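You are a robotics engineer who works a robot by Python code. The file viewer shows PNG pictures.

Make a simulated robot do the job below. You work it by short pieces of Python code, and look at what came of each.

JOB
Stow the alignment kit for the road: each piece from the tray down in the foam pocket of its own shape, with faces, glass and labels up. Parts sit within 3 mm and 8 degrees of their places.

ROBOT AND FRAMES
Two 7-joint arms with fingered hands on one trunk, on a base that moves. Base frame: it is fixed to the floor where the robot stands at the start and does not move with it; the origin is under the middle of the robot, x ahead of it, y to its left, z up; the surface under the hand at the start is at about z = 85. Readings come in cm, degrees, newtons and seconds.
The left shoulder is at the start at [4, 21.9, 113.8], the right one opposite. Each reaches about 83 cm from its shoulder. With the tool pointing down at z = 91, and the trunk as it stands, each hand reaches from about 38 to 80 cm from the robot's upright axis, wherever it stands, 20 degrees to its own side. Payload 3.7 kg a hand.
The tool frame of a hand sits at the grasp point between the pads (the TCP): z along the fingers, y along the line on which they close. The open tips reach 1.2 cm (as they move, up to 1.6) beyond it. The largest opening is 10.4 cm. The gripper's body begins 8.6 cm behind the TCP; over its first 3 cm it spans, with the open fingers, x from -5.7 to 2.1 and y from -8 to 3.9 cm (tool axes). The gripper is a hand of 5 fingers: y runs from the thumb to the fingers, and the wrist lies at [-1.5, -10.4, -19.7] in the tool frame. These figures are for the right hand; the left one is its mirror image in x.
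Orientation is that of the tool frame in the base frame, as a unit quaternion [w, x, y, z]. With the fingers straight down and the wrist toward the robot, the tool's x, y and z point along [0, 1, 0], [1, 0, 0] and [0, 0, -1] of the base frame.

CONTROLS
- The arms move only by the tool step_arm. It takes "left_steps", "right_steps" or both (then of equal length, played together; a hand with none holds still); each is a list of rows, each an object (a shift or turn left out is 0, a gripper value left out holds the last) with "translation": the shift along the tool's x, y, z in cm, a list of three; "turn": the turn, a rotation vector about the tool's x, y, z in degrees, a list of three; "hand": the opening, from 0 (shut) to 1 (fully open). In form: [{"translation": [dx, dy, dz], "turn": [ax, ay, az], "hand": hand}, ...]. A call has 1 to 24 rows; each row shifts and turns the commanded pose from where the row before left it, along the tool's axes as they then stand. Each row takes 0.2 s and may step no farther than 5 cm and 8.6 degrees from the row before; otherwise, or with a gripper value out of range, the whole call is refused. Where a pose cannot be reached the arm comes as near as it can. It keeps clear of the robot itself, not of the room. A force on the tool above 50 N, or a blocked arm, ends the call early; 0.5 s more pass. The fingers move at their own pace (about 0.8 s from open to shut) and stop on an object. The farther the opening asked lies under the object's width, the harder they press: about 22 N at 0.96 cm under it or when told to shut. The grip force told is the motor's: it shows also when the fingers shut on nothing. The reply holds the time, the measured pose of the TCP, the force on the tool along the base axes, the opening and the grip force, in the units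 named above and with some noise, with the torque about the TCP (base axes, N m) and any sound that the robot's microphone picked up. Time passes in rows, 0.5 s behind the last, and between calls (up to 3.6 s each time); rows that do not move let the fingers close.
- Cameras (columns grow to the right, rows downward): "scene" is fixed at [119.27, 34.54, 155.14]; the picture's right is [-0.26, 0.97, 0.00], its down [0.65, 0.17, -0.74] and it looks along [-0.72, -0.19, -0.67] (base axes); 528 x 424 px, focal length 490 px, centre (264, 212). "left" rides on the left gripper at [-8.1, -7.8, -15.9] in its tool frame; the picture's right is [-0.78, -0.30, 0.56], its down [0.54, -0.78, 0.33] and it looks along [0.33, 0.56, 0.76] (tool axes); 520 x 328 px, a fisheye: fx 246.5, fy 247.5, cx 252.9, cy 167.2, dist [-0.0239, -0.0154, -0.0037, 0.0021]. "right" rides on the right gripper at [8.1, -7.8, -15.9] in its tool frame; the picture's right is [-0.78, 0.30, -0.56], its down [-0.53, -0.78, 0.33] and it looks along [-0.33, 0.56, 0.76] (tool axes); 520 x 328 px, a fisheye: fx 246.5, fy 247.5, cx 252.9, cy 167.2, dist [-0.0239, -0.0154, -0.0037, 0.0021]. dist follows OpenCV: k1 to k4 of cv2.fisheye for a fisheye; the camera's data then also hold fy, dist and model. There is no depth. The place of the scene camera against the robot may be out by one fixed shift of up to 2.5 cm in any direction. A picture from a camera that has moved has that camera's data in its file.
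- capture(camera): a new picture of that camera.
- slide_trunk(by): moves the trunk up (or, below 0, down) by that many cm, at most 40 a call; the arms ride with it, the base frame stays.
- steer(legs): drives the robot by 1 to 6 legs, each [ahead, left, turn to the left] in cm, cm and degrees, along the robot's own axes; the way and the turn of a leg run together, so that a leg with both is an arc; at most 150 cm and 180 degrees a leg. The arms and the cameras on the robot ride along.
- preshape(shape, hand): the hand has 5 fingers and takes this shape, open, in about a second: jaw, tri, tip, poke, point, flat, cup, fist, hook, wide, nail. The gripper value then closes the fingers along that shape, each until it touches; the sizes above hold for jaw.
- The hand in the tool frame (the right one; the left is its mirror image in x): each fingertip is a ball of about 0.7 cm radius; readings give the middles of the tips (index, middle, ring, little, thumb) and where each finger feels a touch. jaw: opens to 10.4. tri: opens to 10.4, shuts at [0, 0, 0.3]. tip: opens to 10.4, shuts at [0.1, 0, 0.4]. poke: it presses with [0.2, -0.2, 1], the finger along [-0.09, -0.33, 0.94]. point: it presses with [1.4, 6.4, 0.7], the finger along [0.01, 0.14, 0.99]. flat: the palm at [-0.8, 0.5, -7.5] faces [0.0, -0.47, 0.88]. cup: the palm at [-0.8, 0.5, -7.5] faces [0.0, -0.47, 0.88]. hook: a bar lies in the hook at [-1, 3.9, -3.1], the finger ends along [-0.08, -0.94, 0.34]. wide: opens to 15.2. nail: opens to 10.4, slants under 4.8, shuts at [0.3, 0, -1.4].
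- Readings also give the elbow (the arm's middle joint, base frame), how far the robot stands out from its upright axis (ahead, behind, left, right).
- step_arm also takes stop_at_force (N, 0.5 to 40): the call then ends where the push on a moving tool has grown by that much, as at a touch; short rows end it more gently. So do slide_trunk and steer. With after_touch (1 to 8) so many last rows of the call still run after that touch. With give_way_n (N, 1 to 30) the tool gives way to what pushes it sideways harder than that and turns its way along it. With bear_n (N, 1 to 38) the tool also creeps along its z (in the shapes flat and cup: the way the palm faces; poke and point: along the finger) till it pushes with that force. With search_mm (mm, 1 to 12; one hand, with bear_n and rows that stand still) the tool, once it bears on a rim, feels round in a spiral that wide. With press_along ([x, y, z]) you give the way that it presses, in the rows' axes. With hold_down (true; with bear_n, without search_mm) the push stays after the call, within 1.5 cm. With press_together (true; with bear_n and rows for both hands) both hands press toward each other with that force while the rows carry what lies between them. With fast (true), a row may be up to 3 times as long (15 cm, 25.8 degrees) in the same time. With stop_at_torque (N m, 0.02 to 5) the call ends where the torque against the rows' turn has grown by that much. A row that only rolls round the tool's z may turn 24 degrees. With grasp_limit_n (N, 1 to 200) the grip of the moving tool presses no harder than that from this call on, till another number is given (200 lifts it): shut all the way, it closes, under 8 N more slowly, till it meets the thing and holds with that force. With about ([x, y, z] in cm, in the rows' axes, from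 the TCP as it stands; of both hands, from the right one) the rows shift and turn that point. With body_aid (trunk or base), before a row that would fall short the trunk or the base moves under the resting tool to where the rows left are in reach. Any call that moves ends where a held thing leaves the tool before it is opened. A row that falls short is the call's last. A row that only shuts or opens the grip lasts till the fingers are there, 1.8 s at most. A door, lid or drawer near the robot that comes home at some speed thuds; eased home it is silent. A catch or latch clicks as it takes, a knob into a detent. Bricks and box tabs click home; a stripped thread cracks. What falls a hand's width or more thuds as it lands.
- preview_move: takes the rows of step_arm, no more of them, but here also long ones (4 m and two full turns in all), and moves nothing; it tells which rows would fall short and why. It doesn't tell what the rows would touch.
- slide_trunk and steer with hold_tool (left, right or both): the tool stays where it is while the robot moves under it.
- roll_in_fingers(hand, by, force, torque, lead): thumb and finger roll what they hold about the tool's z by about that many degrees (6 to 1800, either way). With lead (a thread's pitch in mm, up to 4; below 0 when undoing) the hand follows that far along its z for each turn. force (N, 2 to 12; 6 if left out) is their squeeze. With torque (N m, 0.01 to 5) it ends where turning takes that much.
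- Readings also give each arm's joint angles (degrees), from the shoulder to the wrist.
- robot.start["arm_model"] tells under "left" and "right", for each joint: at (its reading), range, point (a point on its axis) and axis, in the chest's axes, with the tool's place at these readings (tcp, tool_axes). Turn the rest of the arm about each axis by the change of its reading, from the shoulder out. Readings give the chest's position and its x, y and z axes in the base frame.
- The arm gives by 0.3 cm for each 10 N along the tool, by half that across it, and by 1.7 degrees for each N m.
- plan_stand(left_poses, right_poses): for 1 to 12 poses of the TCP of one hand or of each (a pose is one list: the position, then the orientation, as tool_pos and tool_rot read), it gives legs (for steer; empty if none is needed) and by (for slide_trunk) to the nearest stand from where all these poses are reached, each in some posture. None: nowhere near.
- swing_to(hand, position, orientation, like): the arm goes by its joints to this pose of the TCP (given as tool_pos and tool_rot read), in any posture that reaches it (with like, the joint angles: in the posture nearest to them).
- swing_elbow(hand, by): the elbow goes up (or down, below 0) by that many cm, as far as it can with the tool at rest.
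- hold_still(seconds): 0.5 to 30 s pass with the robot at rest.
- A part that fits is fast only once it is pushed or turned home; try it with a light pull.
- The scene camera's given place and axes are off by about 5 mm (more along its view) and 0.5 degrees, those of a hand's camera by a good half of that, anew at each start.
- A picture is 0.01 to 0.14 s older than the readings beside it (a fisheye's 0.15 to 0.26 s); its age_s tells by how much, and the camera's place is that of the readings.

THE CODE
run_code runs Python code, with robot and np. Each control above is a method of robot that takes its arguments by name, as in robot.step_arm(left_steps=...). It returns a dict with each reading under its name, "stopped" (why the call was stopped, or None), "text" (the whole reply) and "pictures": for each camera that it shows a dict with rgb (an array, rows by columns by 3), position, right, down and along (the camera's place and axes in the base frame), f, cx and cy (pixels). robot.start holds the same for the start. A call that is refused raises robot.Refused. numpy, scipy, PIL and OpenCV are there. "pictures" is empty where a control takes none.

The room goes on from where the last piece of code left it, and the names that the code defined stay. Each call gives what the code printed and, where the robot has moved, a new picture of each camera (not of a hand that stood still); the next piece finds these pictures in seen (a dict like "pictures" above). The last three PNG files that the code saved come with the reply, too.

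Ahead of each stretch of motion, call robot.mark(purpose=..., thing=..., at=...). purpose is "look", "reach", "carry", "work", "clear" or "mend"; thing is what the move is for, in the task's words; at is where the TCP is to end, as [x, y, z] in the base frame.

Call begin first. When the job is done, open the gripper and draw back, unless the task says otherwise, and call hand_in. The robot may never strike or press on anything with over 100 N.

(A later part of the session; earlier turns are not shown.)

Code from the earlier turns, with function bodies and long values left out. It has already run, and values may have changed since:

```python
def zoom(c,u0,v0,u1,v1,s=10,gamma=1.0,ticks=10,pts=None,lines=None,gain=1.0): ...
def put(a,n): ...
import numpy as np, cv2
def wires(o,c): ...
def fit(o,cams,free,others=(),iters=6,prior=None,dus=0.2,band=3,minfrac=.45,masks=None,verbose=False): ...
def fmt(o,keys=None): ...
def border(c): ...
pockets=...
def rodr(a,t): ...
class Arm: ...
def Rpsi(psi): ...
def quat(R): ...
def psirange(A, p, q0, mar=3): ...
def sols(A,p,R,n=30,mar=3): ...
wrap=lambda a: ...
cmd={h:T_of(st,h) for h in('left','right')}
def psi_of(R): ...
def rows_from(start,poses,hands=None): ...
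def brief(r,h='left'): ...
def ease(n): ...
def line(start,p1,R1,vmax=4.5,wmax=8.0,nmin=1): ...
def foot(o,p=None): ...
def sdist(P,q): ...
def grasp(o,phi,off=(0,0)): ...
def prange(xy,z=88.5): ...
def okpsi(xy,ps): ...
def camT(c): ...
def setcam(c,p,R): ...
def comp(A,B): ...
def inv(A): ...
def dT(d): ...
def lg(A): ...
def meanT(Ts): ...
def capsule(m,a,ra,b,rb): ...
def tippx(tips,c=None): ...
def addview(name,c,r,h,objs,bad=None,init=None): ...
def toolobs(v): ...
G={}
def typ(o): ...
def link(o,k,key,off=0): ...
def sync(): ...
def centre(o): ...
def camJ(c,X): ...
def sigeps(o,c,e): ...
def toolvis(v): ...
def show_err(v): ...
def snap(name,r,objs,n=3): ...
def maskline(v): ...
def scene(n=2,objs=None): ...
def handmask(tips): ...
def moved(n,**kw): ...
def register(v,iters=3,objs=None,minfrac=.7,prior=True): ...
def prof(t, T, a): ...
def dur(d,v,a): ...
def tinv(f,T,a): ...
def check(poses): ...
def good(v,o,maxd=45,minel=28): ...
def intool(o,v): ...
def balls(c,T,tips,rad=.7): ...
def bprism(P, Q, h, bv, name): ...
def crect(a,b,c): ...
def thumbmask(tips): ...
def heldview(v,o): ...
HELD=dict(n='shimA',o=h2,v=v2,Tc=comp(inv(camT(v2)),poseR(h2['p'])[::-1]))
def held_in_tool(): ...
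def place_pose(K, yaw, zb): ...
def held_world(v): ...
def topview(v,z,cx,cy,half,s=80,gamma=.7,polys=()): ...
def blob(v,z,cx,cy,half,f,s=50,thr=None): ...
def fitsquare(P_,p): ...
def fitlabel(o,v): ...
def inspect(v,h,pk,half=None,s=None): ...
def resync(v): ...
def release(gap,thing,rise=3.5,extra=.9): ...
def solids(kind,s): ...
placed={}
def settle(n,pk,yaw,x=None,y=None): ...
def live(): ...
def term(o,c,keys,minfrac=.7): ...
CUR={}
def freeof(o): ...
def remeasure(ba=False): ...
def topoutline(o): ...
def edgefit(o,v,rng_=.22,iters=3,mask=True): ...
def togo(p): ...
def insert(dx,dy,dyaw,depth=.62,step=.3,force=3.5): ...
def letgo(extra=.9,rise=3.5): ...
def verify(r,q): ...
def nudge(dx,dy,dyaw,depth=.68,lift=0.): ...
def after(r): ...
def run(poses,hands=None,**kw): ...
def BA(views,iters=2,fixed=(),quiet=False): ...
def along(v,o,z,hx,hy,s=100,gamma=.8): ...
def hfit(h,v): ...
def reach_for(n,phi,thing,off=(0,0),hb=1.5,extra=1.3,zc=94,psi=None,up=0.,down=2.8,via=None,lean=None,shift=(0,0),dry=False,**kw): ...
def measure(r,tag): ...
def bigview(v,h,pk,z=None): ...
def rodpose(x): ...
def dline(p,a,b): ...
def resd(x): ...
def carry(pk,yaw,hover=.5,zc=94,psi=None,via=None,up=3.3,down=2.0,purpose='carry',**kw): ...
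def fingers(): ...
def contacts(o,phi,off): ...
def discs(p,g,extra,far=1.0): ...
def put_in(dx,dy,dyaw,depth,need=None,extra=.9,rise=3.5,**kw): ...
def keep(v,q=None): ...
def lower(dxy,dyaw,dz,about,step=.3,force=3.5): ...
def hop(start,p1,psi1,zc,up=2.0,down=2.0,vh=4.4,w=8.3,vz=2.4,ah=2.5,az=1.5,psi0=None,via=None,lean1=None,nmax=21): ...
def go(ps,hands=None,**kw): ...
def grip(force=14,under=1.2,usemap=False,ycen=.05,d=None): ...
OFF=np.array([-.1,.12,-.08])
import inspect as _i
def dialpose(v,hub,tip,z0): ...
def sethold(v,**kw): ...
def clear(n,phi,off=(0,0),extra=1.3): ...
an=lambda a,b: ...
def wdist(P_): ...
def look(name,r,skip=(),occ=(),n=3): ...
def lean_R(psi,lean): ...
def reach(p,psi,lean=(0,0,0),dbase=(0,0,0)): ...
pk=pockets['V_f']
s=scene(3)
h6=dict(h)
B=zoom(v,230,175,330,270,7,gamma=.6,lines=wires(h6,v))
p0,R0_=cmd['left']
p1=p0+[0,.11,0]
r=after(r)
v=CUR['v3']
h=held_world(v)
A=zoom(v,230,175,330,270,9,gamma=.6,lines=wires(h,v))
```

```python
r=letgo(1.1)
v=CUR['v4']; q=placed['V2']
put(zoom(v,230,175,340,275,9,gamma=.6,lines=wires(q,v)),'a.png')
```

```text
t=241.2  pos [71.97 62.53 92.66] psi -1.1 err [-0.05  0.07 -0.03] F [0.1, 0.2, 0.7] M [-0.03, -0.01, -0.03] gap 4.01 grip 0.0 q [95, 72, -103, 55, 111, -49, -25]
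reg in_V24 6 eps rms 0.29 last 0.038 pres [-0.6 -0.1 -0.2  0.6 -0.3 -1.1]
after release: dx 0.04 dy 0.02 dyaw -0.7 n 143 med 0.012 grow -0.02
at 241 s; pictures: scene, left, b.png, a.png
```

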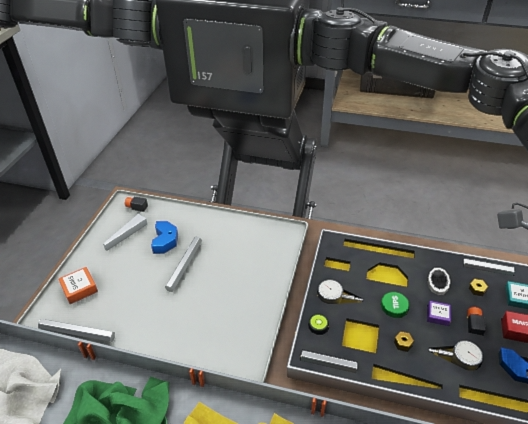

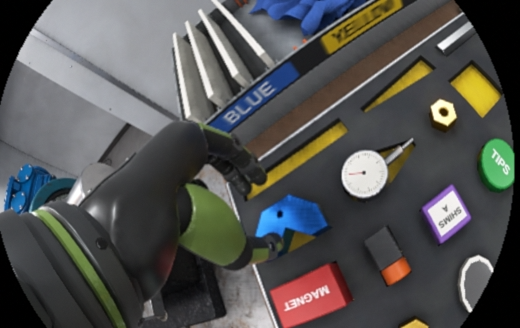

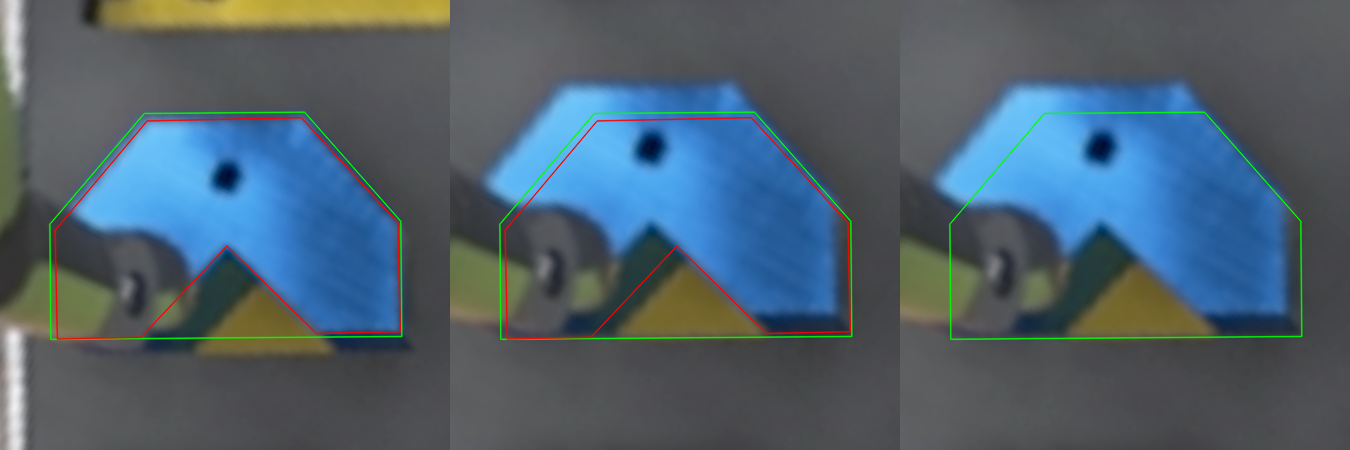

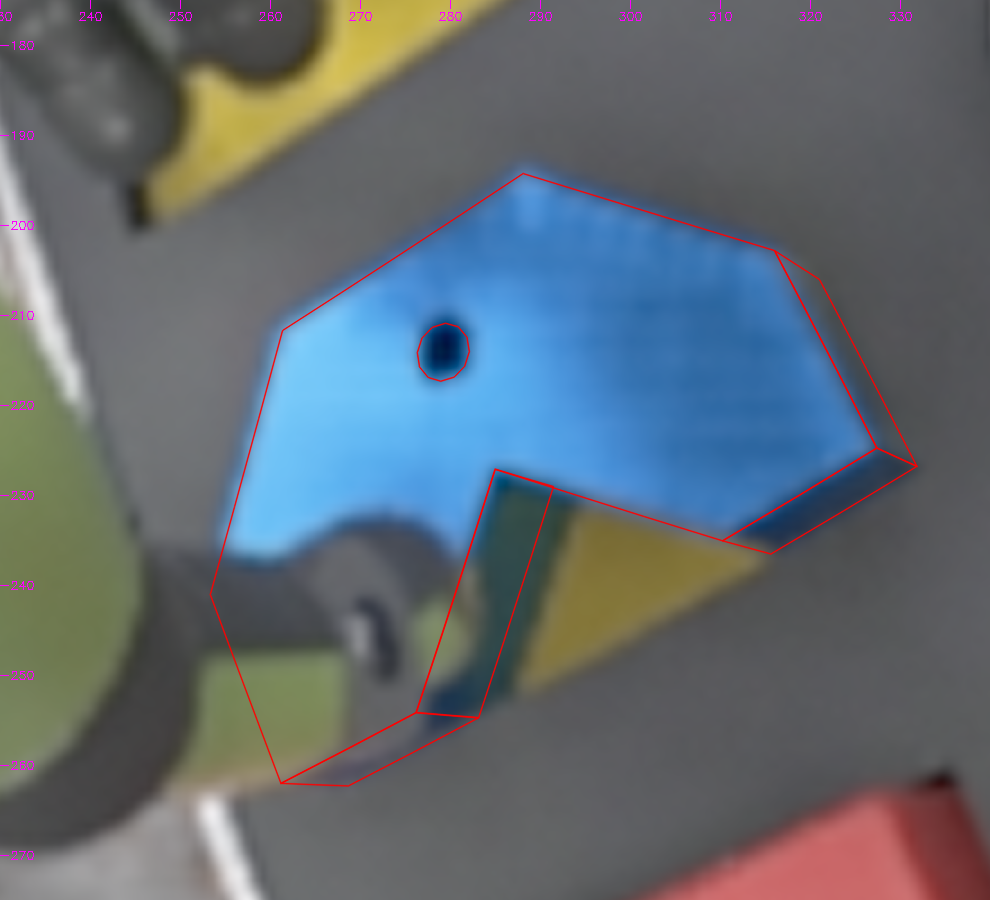

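```python
keep(CUR['v4'],placed['V2'])
OFF[:]=(0.0,-.05,0.12)
r=reach_for('V1',90,'V-block',hb=1.55,extra=1.5,shift=(.03,-.1))
```

```text
V1 w 3.74 psi -73.2 [57.78 -1.86 87.4 ] clear [(0.2, 'rodL1'), (2.5, 'wedge')] rows 22
t=246.5  pos [58.02 -2.06 87.29] psi -73.0 err [ 0.24 -0.25  0.01] F [-0.04, -0.18, 0.0] M [0.01, -0.01, -0.01] gap 5.06 grip 0.1 q [92, 27, -105, 112, 75, -40, 18]
reg V10 3 eps rms 0.16 last 0.008 pres [-0.6 -1.1 -1.4  0.1 -0.2  0. ]
vis-cmd [ 0.3  -0.12  0.09] [-0.02 -0.2   0.18]  read-vis [ 0.07 -0.07 -0.12] [-0.   -0.02  0.01]
map x=57.85 y=-2.08 yaw=196.80 | seen x=57.85 y=-2.05 yaw=197.81 (array([-0.26,  0.04,  1.88]), array([-0.25,  0.04, -0.28]), np.float64(270.8))
at 246 s; pictures: scene, left, a.png
```

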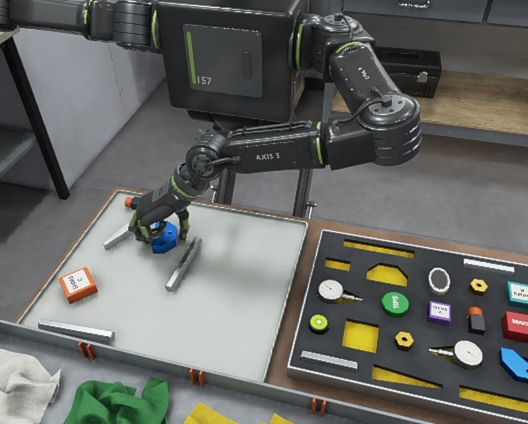

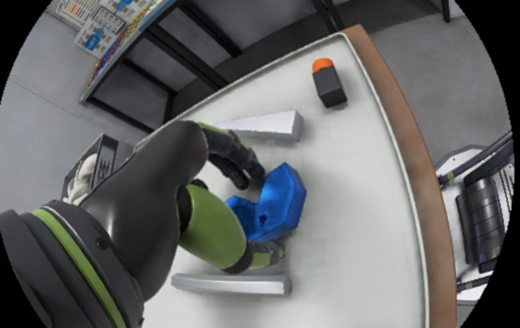

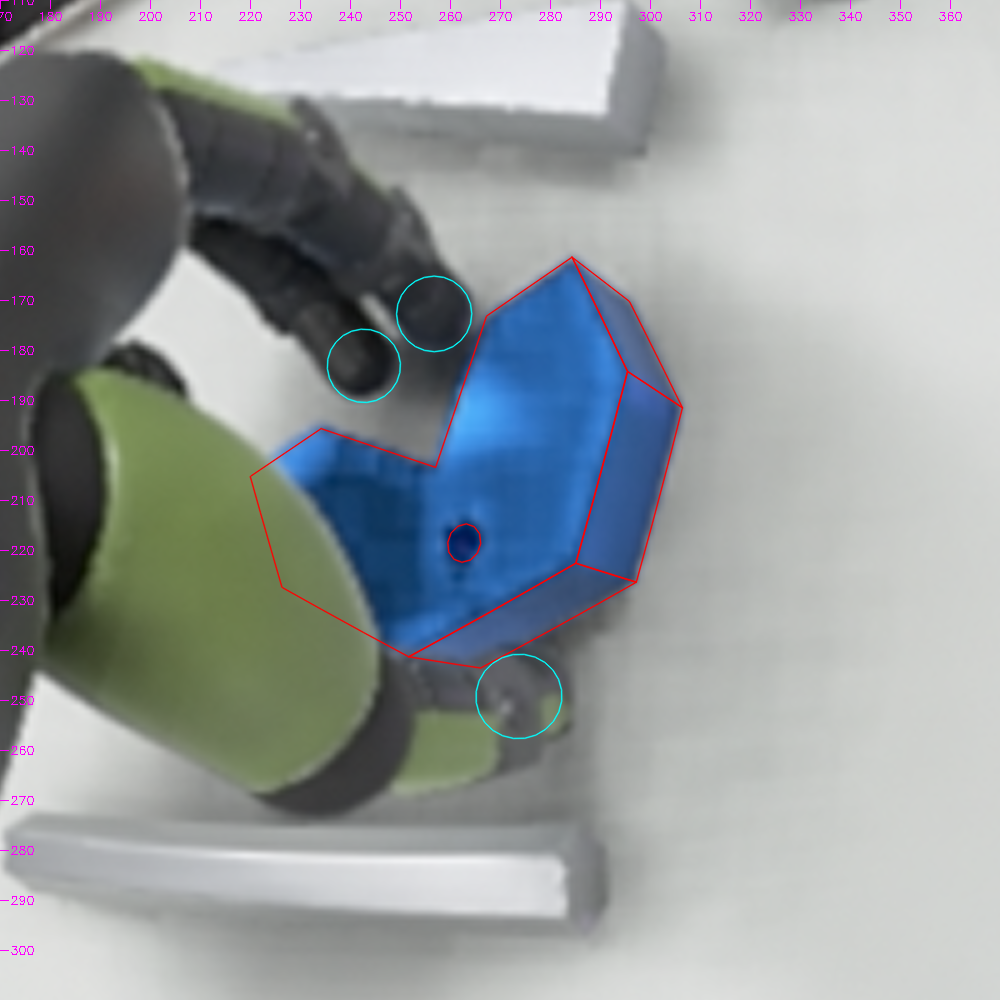

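```python
ok=grip(force=16,under=1.3,d=(-.3,.15,.05)); print(ok)
v=CUR['v1']; put(zoom(v,200,140,330,280,7,gamma=.7,lines=wires(HELD['o'],v)),'b.png')
```

```text
t=248.1  pos [57.69 -1.91 87.28] psi -73.0 err [ 0.21 -0.25 -0.05] F [-0.07, 0.1, 0.18] M [-0.03, -0.01, 0.03] gap 3.12 grip 15.8 q [92, 28, -105, 113, 75, -40, 19]
    tips [[-0.81, 2.34, 0.35], [0.82, 2.38, 0.4], [0.02, -2.21, 0.31]] touch [[-1.09, 1.96, 0.39], [1.16, 2.02, 0.38], None, None, [0.05, -1.74, 0.3]]
reg V11 3 eps rms 0.21 last 0.008 pres [ 0.4 -0.8 -1.4  0.3  0.2  0.5]
gripped x=57.96 y=-2.26 yaw=200.05 (array([-0.06,  0.59,  1.92]), array([-0.05,  0.59, -0.23]), np.float64(273.1))
   edges say {'x': 0.04, 'y': -0.07, 'yaw': -1.05} n 120 med 0.016 grow -0.04
True
at 248 s; pictures: scene, left, b.png
```

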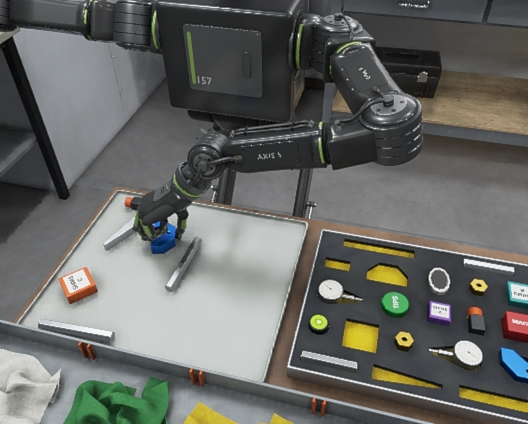

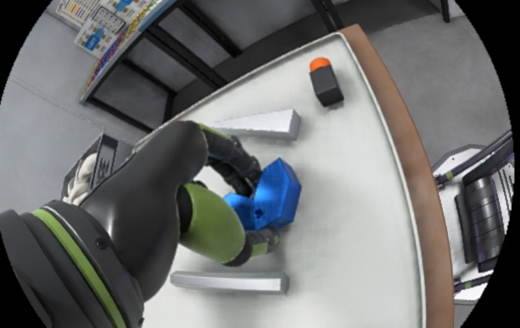

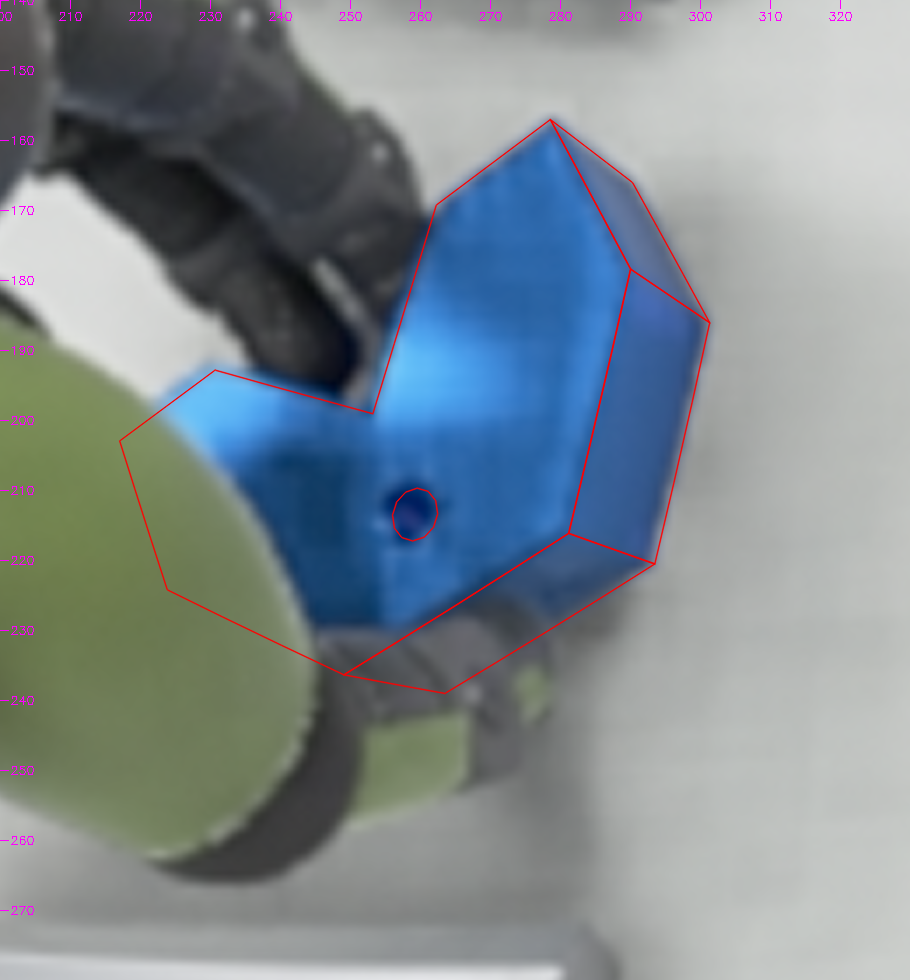

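```python
sethold(v,x=57.99,y=-2.31,yaw=199.2)
OFF[:]=(-0.03,-.03,0.03)
r=carry('V_n',G['foamyaw']-90,hover=.5,down=2.4)
if r:
    v=CUR['v2']; h=CUR['h2']; pk=pockets['V_n']; K=pk['p']
    A=topview(v,h['p']['z'],K['x'],K['y']-.8,3.6,95,gamma=.6,polys=[(foot(h),(255,0,0))])
    B=topview(v,G['ZF'],K['x'],K['y']-.8,3.6,95,gamma=.6,polys=[(foot(pk),(0,255,0))])
    put(np.hstack([A,B]),'b.png')
```

```text
held x=57.99 y=-2.31 yaw=199.20 (array([-0.05,  0.64,  1.92]), array([-0.04,  0.65, -0.23]), np.float64(272.2))
carry to [56.68 41.   90.31] psi -1.8 rows 20
t=253.0  pos [56.75 40.93 90.32] psi -1.6 err [ 0.04 -0.1   0.04] F [0.16, 0.08, -1.21] M [-0.03, -0.04, -0.04] gap 3.07 grip 13.8 q [101, 99, -108, 128, 63, -54, 36]
    tips [[-0.81, 2.34, 0.35], [0.89, 2.3, 0.43], [0.11, -2.29, 0.3]] touch [[-1.12, 2.01, 0.48], [1.2, 1.93, 0.36], None, None, [0.0, -1.85, 0.3]]
reg V12 5 eps rms 0.11 last 0.008 pres [ 0.9 -0.  -1.   0.1 -0.9 -0.8]
vis-cmd [ 0.05 -0.07  0.11] [-0.   -0.39  0.24]  read-vis [-0.   -0.07 -0.09] [ 0.09 -0.02 -0.07]
to go: as gripped dx -0.09 dy 0.04 dyaw -0.2 | fit dx 0.00 dy 0.02 dyaw 1.6 | edges dx 0.01 dy 0.01 dyaw 0.7 n 119 med 0.010 grow -0.01 | above foam 0.58
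at 253 s; pictures: scene, left, c.png, a.png, b.png
```

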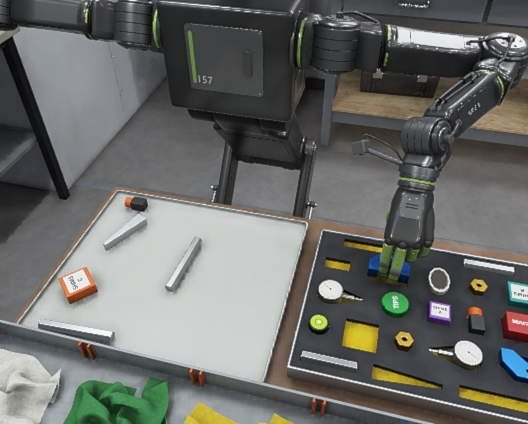

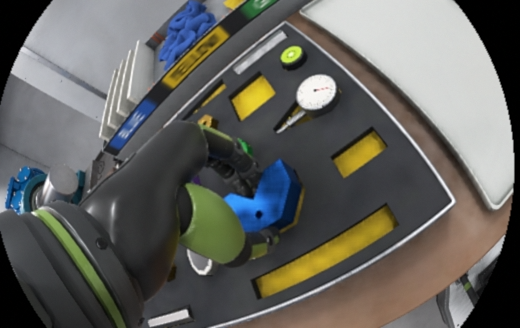

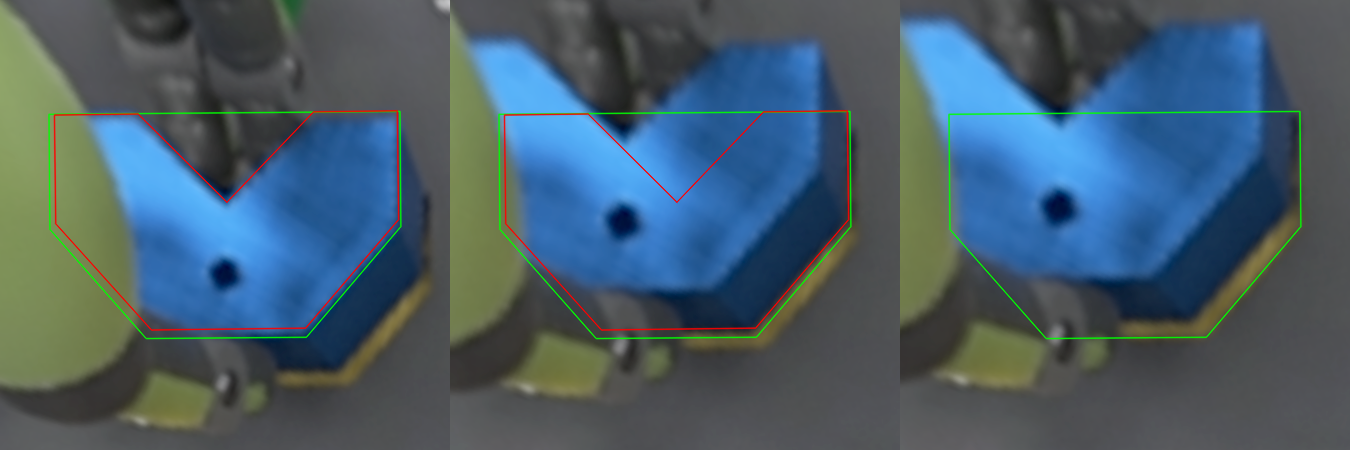

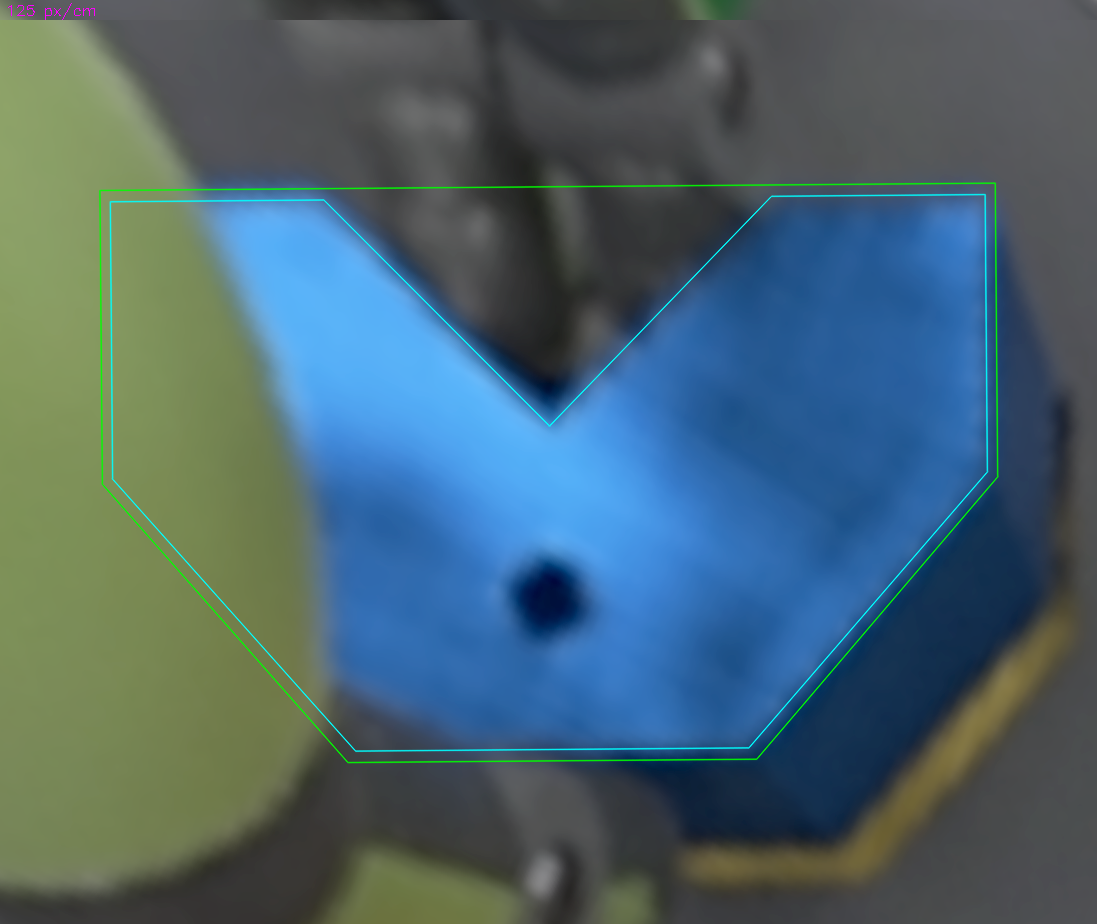

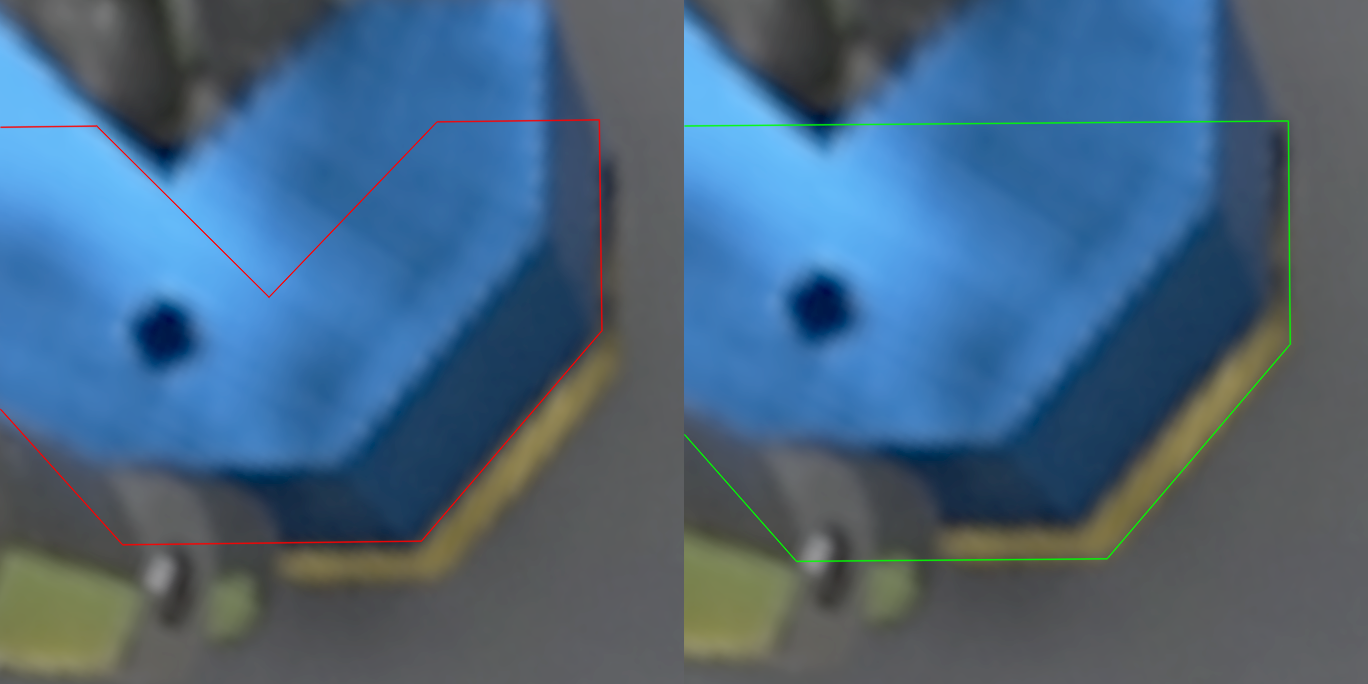

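```python
r=put_in(-.02,.05,.8,.58,extra=.9)
```

```text
t=254.6 STOP stopped in row 5 (left hand): the force on the tool changed by as much pos [56.74 40.96 89.08] psi -0.6 err [ 0.05 -0.11 -0.04] F [-1.3, 0.5, -0.2] M [0.02, 0.02, 0.03] gap 3.07 grip 13.9 q [100, 98, -109, 128, 61, -52, 38]
    tips [[-0.81, 2.34, 0.35], [0.89, 2.3, 0.43], [0.13, -2.24, 0.23]] touch [[-1.14, 1.98, 0.42], [1.23, 1.95, 0.39], None, None, [0.0, -1.83, 0.31]]
reg V13 5 eps rms 0.11 last 0.001 pres [-0.2  0.2 -0.8 -0.2 -0.6  0.1]
vis-cmd [ 0.1  -0.08  0.05] [-0.11 -0.2   0.27]  read-vis [-0.02  0.02 -0.06] [0.06 0.02 0.01]
depth in pocket 0.64 | edges: dx -0.01 dy -0.06 dyaw 1.0 n 113 med 0.014 grow -0.01
t=256.6  pos [56.78 40.96 92.65] psi -0.8 err [ 0.09 -0.11  0.02] F [-1.5, 0.4, 0.7] M [-0.01, 0.01, -0.02] gap 4.68 grip 0.1 q [102, 99, -104, 129, 67, -58, 35]
reg in_V14 5 eps rms 0.09 last 0.011 pres [-0.6  0.2 -0.7 -0.5 -0.7 -0.6]
after release: dx 0.07 dy -0.01 dyaw 1.0 n 173 med 0.009 grow -0.01
at 257 s; pictures: scene, left, c.png, b.png
```

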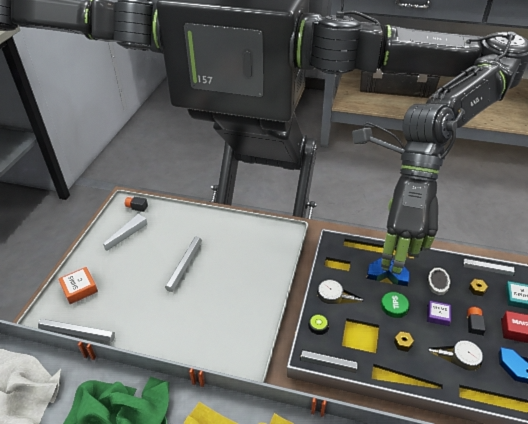

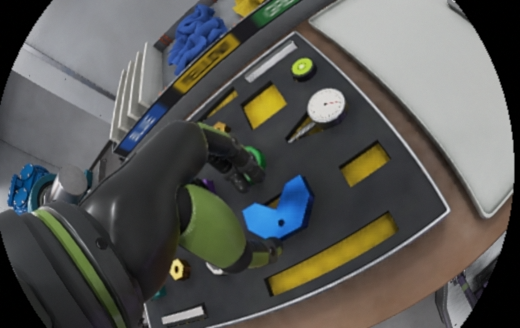

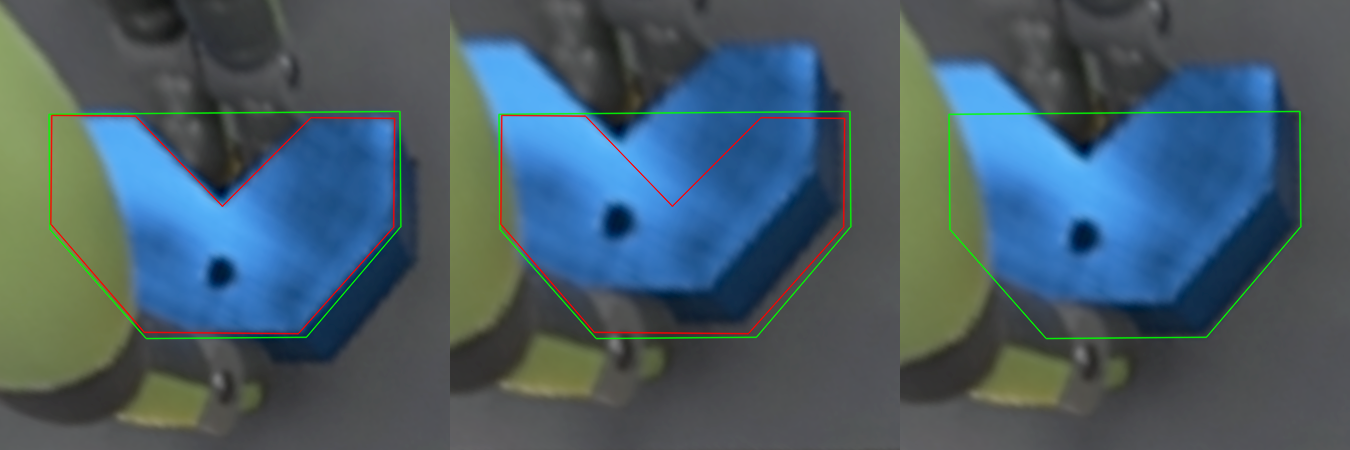

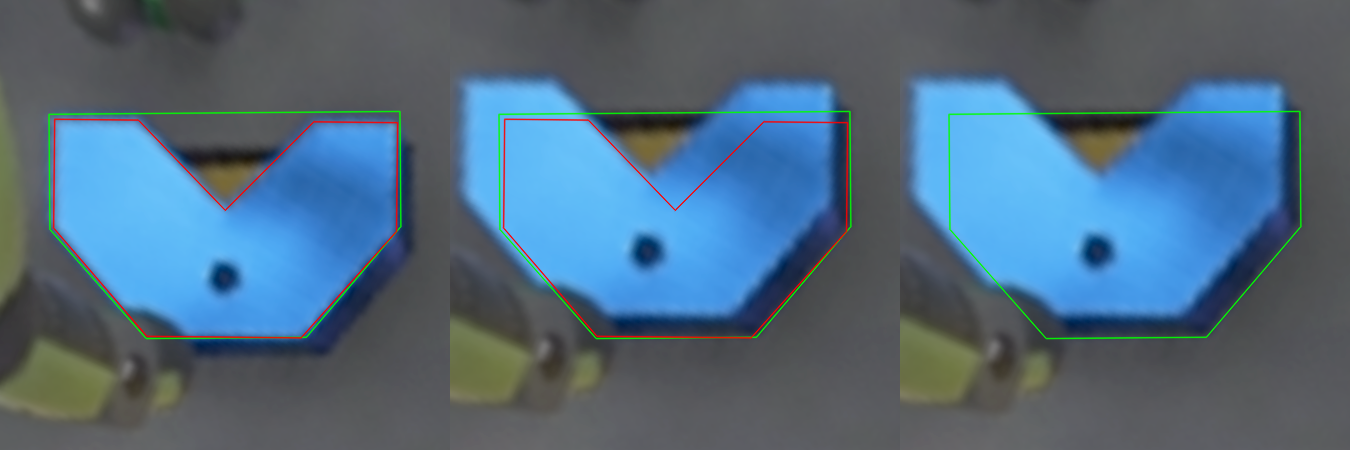

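```python
keep(CUR['v4'],placed['V1'])
OFF[:]=(0.25,-.12,0.08)
r=reach_for('wedge',270,'wedge',off=(-1,0),hb=1.35,extra=1.4)
```

```text
wedge w 1.78 psi -111.6 [ 57.67 -10.28  87.2 ] clear [(3.7, 'clamp1'), (9.5, 'rodL1')] rows 19
t=261.1  pos [ 57.73 -10.29  87.29] psi -111.2 err [ 0.31 -0.13  0.17] F [-0.25, 0.03, 0.05] M [0.0, 0.01, -0.01] gap 3.27 grip 0.0 q [84, 9, -94, 86, 108, -55, -43]
reg wedge0 2 eps rms 0.04 last 0.005 pres [ 0.2  0.6  1.  -0.2 -0.7 -0.4]
vis-cmd [ 0.42 -0.14  0.1 ] [-0.01 -0.29  0.37]  read-vis [0.   0.05 0.08] [-0.   -0.07 -0.04]
   edges n 134 med 0.010 grow -0.04
map x=58.61 y=-10.62 yaw=-21.60 | seen x=58.61 y=-10.64 yaw=-21.70 (array([0.83, 0.04, 1.74]), array([ 0.84,  0.04, -0.05]), np.float64(89.5))
at 261 s; pictures: scene, left, a.png
```

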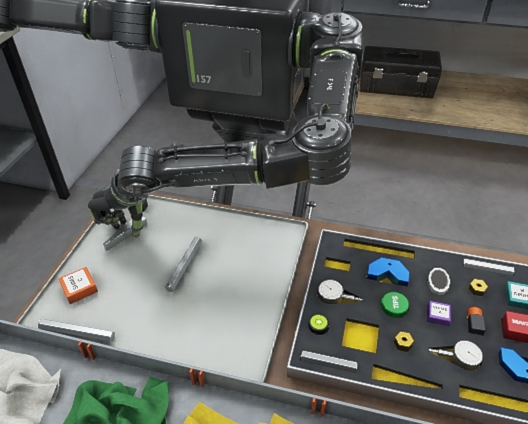

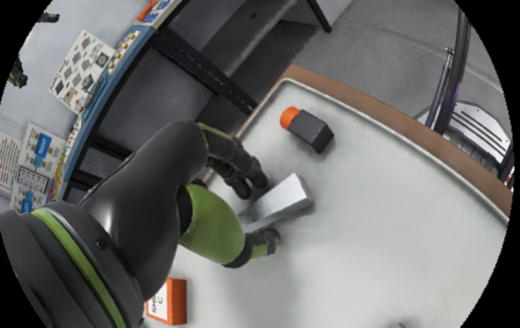

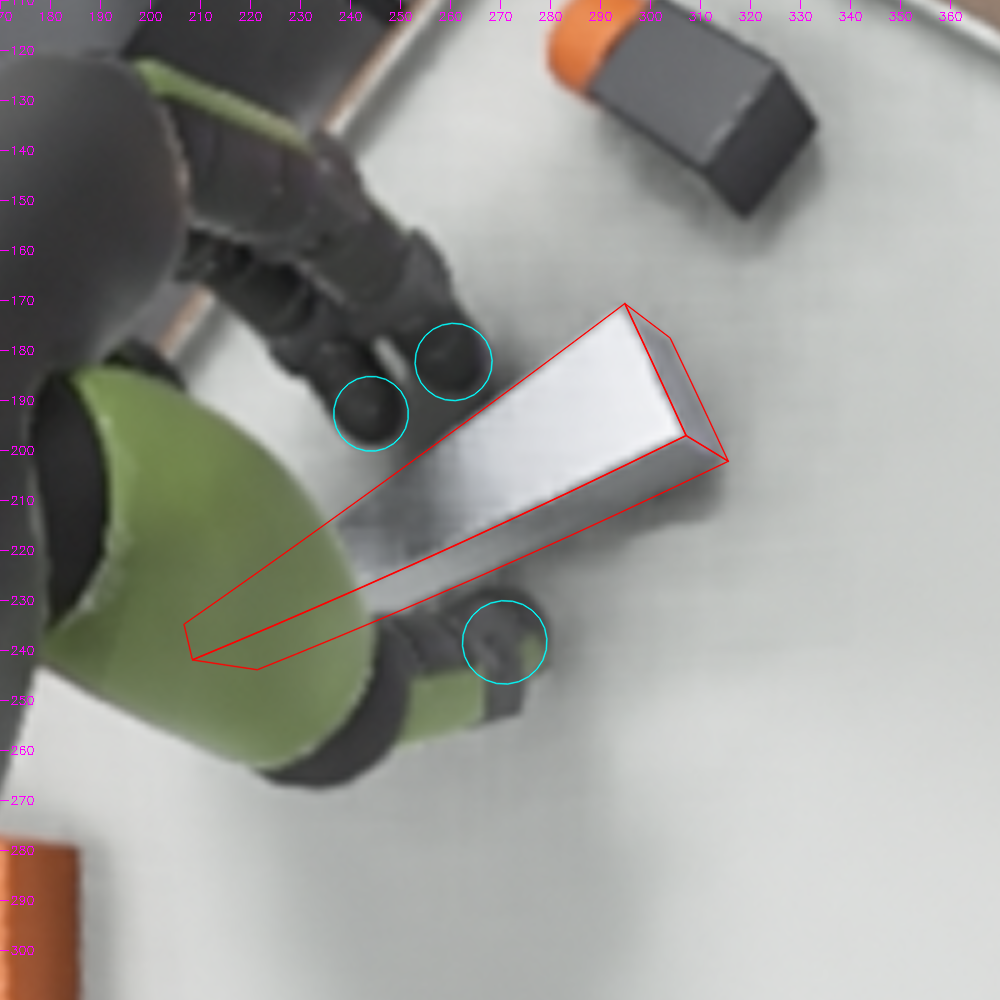

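```python
WV=CUR['v0']
ok=grip(force=14); print(ok)
v=CUR['v1']; h=HELD['o']
for i in range(2): hfit(h,v)
sethold(v)
put(zoom(v,220,150,340,260,8,gamma=.8,lines=wires(h,v)),'b.png')
```

```text
t=262.2  pos [ 57.75 -10.28  87.28] psi -111.2 err [ 0.33 -0.12  0.16] F [0.22, -0.13, -0.12] M [0.01, -0.01, 0.0] gap 1.32 grip 13.5 q [84, 9, -94, 86, 108, -55, -43]
    tips [[-0.72, 1.43, 0.35], [0.91, 1.32, 0.28], [0.0, -1.32, 0.26]] touch [[-0.91, 0.85, 0.46], [0.85, 0.81, 0.34], None, None, [-0.04, -0.76, 0.34]]
reg wedge1 2 eps rms 0.03 last 0.002 pres [-0.7  0.1  0.3 -0.2 -0.6 -0.6]
   edges n 117 med 0.010 grow -0.06
gripped x=58.57 y=-10.70 yaw=-21.99 (array([0.87, 0.18, 1.79]), array([0.88, 0.18, 0.  ]), np.float64(89.2))
   edges say {'x': 0.0, 'y': 0.0, 'yaw': 0.02} n 113 med 0.010 grow -0.06
True
   edges n 116 med 0.010 grow -0.06
   edges n 116 med 0.010 grow -0.06
held x=58.57 y=-10.70 yaw=-22.00 (array([0.87, 0.18, 1.79]), array([0.88, 0.18, 0.  ]), np.float64(89.2))
at 262 s; pictures: scene, left, b.png
```

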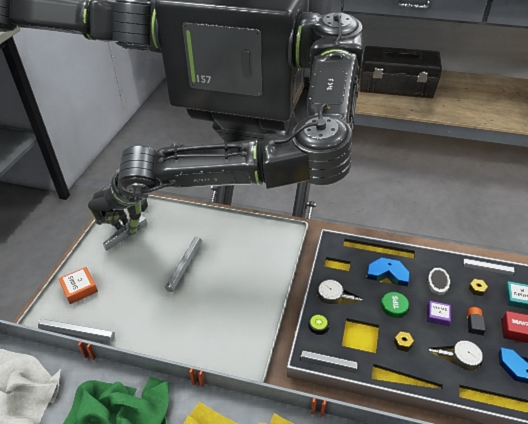

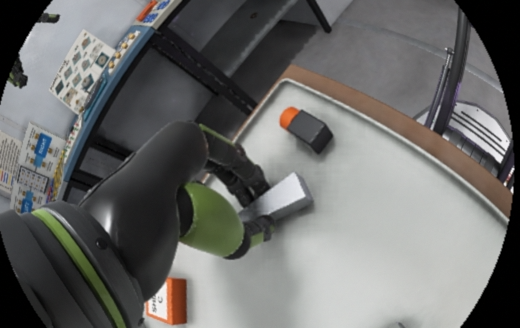

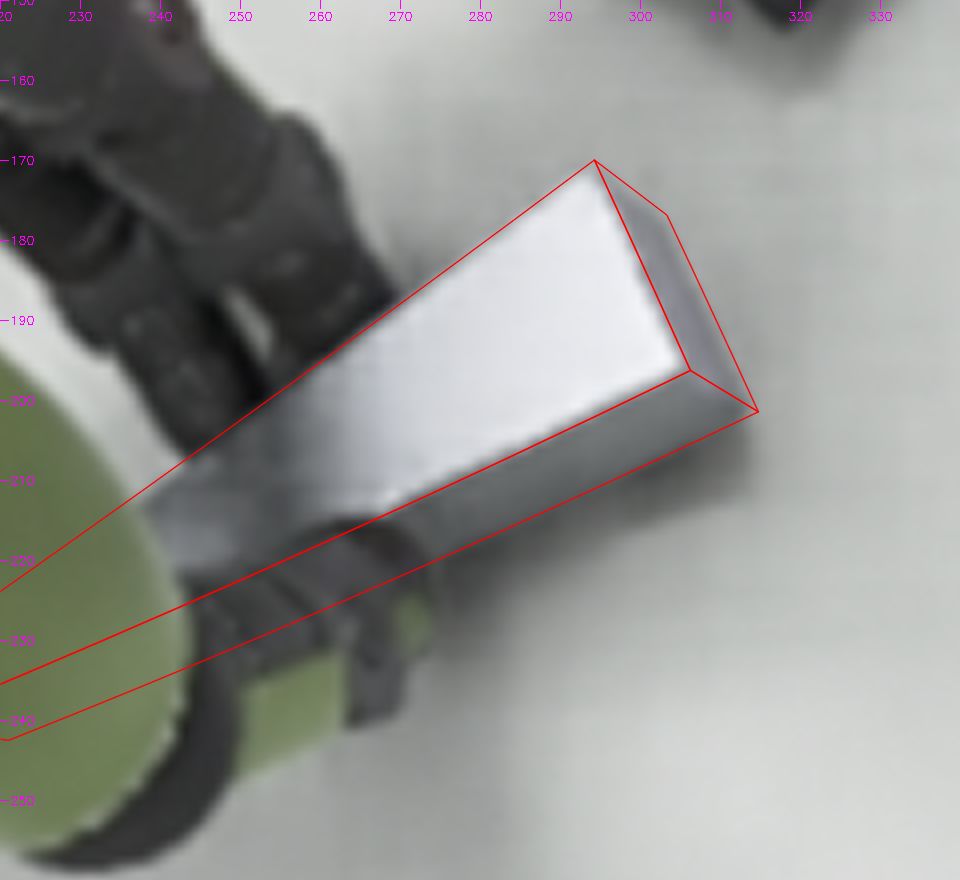

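```python
OFF[:]=(0.05,-.05,0.05)
r=carry('wedge',G['foamyaw']+90,hover=.5,down=2.4)
if r:
    v=CUR['v2']; h=CUR['h2']; pk=pockets['wedge']; K=pk['p']
    A=topview(v,h['p']['z'],K['x'],K['y']-1.5,4.6,120,gamma=.6,polys=[(foot(h),(255,0,0))])[300:800]
    B=topview(v,G['ZF'],K['x'],K['y']-1.5,4.6,120,gamma=.6,polys=[(foot(pk),(0,255,0))])[300:800]
    put(np.vstack([A,B]),'b.png')
```

```text
carry to [77.15 44.51 90.18] psi 1.3 rows 23
t=267.4  pos [77.22 44.74 90.24] psi 1.5 err [0.12 0.18 0.11] F [0.0, 0.27, -0.59] M [0.03, 0.02, 0.01] gap 1.31 grip 14.5 q [96, 64, -106, 81, 79, -45, 24]
    tips [[-0.87, 1.28, 0.39], [0.86, 1.3, 0.21], [-0.02, -1.3, 0.3]] touch [[-0.95, 0.93, 0.41], [0.86, 0.8, 0.34], None, None, [-0.01, -0.8, 0.26]]
reg wedge2 4 eps rms 0.12 last 0.005 pres [ 0.3  0.7 -1.5  0.3  0.1 -0.7]
vis-cmd [0.15 0.14 0.24] [ 0.29 -0.4   0.21]  read-vis [-0.05 -0.02 -0.12] [ 0.   -0.03 -0.07]
to go: as gripped dx -0.11 dy -0.20 dyaw -0.2 | fit dx -0.29 dy -0.13 dyaw 4.6 | edges dx -0.04 dy -0.21 dyaw 1.1 n 111 med 0.018 grow -0.03 | above foam 0.70
at 267 s; pictures: scene, left, c.png, a.png, b.png
```

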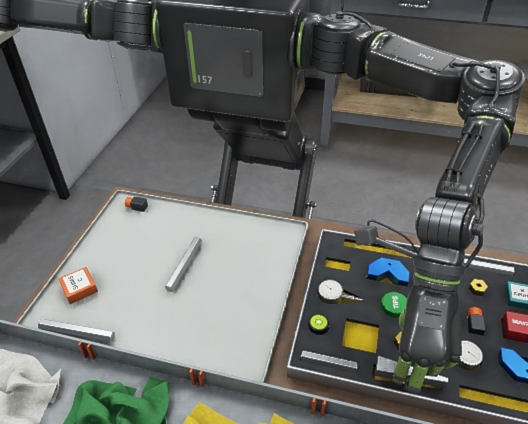

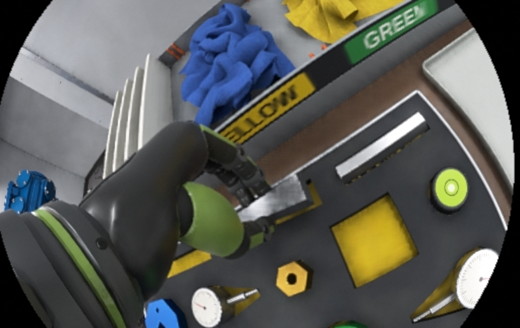

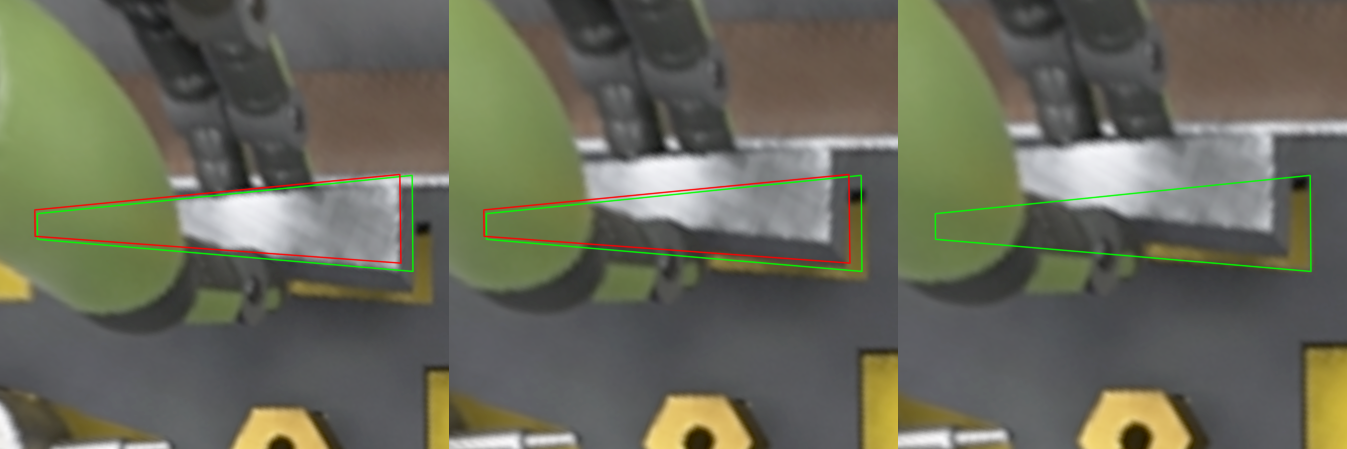

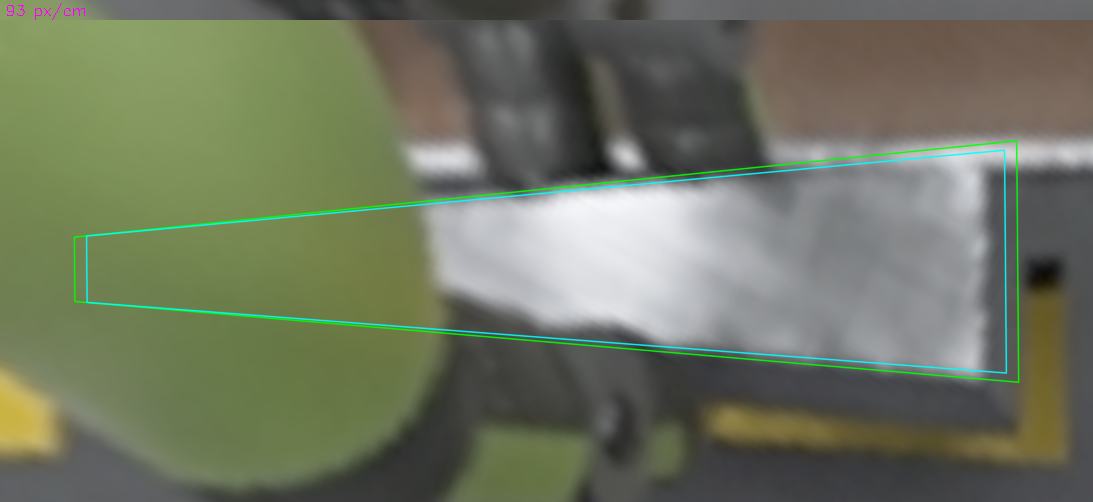

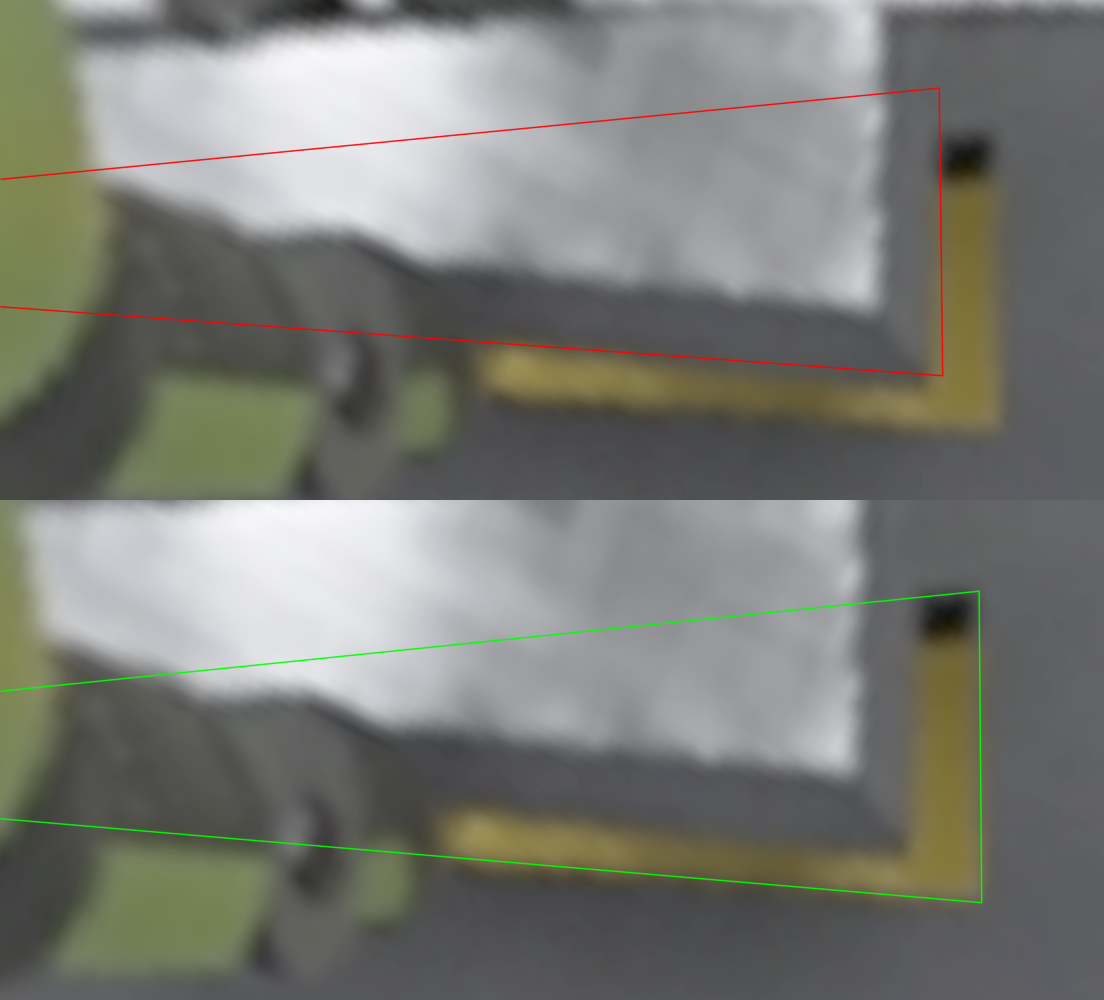

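```python
s=scene(4); h=CUR['h2']; pk=pockets['wedge']; K=pk['p']
pe,info=edgefit(h,CUR['v2']); h2=dict(h); h2['p']=pe
z=h['p']['z']+h['p']['h']
A=topview(s,z,K['x'],K['y'],6,95,gamma=.7,polys=[(foot(h),(255,0,0)),(foot(h2),(0,255,255))])[370:770]
B=topview(s,G['ZF'],K['x'],K['y'],6,95,gamma=.7,polys=[(foot(pk),(0,255,0))])[370:770]
put(np.vstack([A,B]),'a.png')
put(zoom(s,365,350,455,400,12,gamma=.7,lines=wires(h2,s)),'b.png')
```

```text
at 267 s; pictures: a.png, b.png
```

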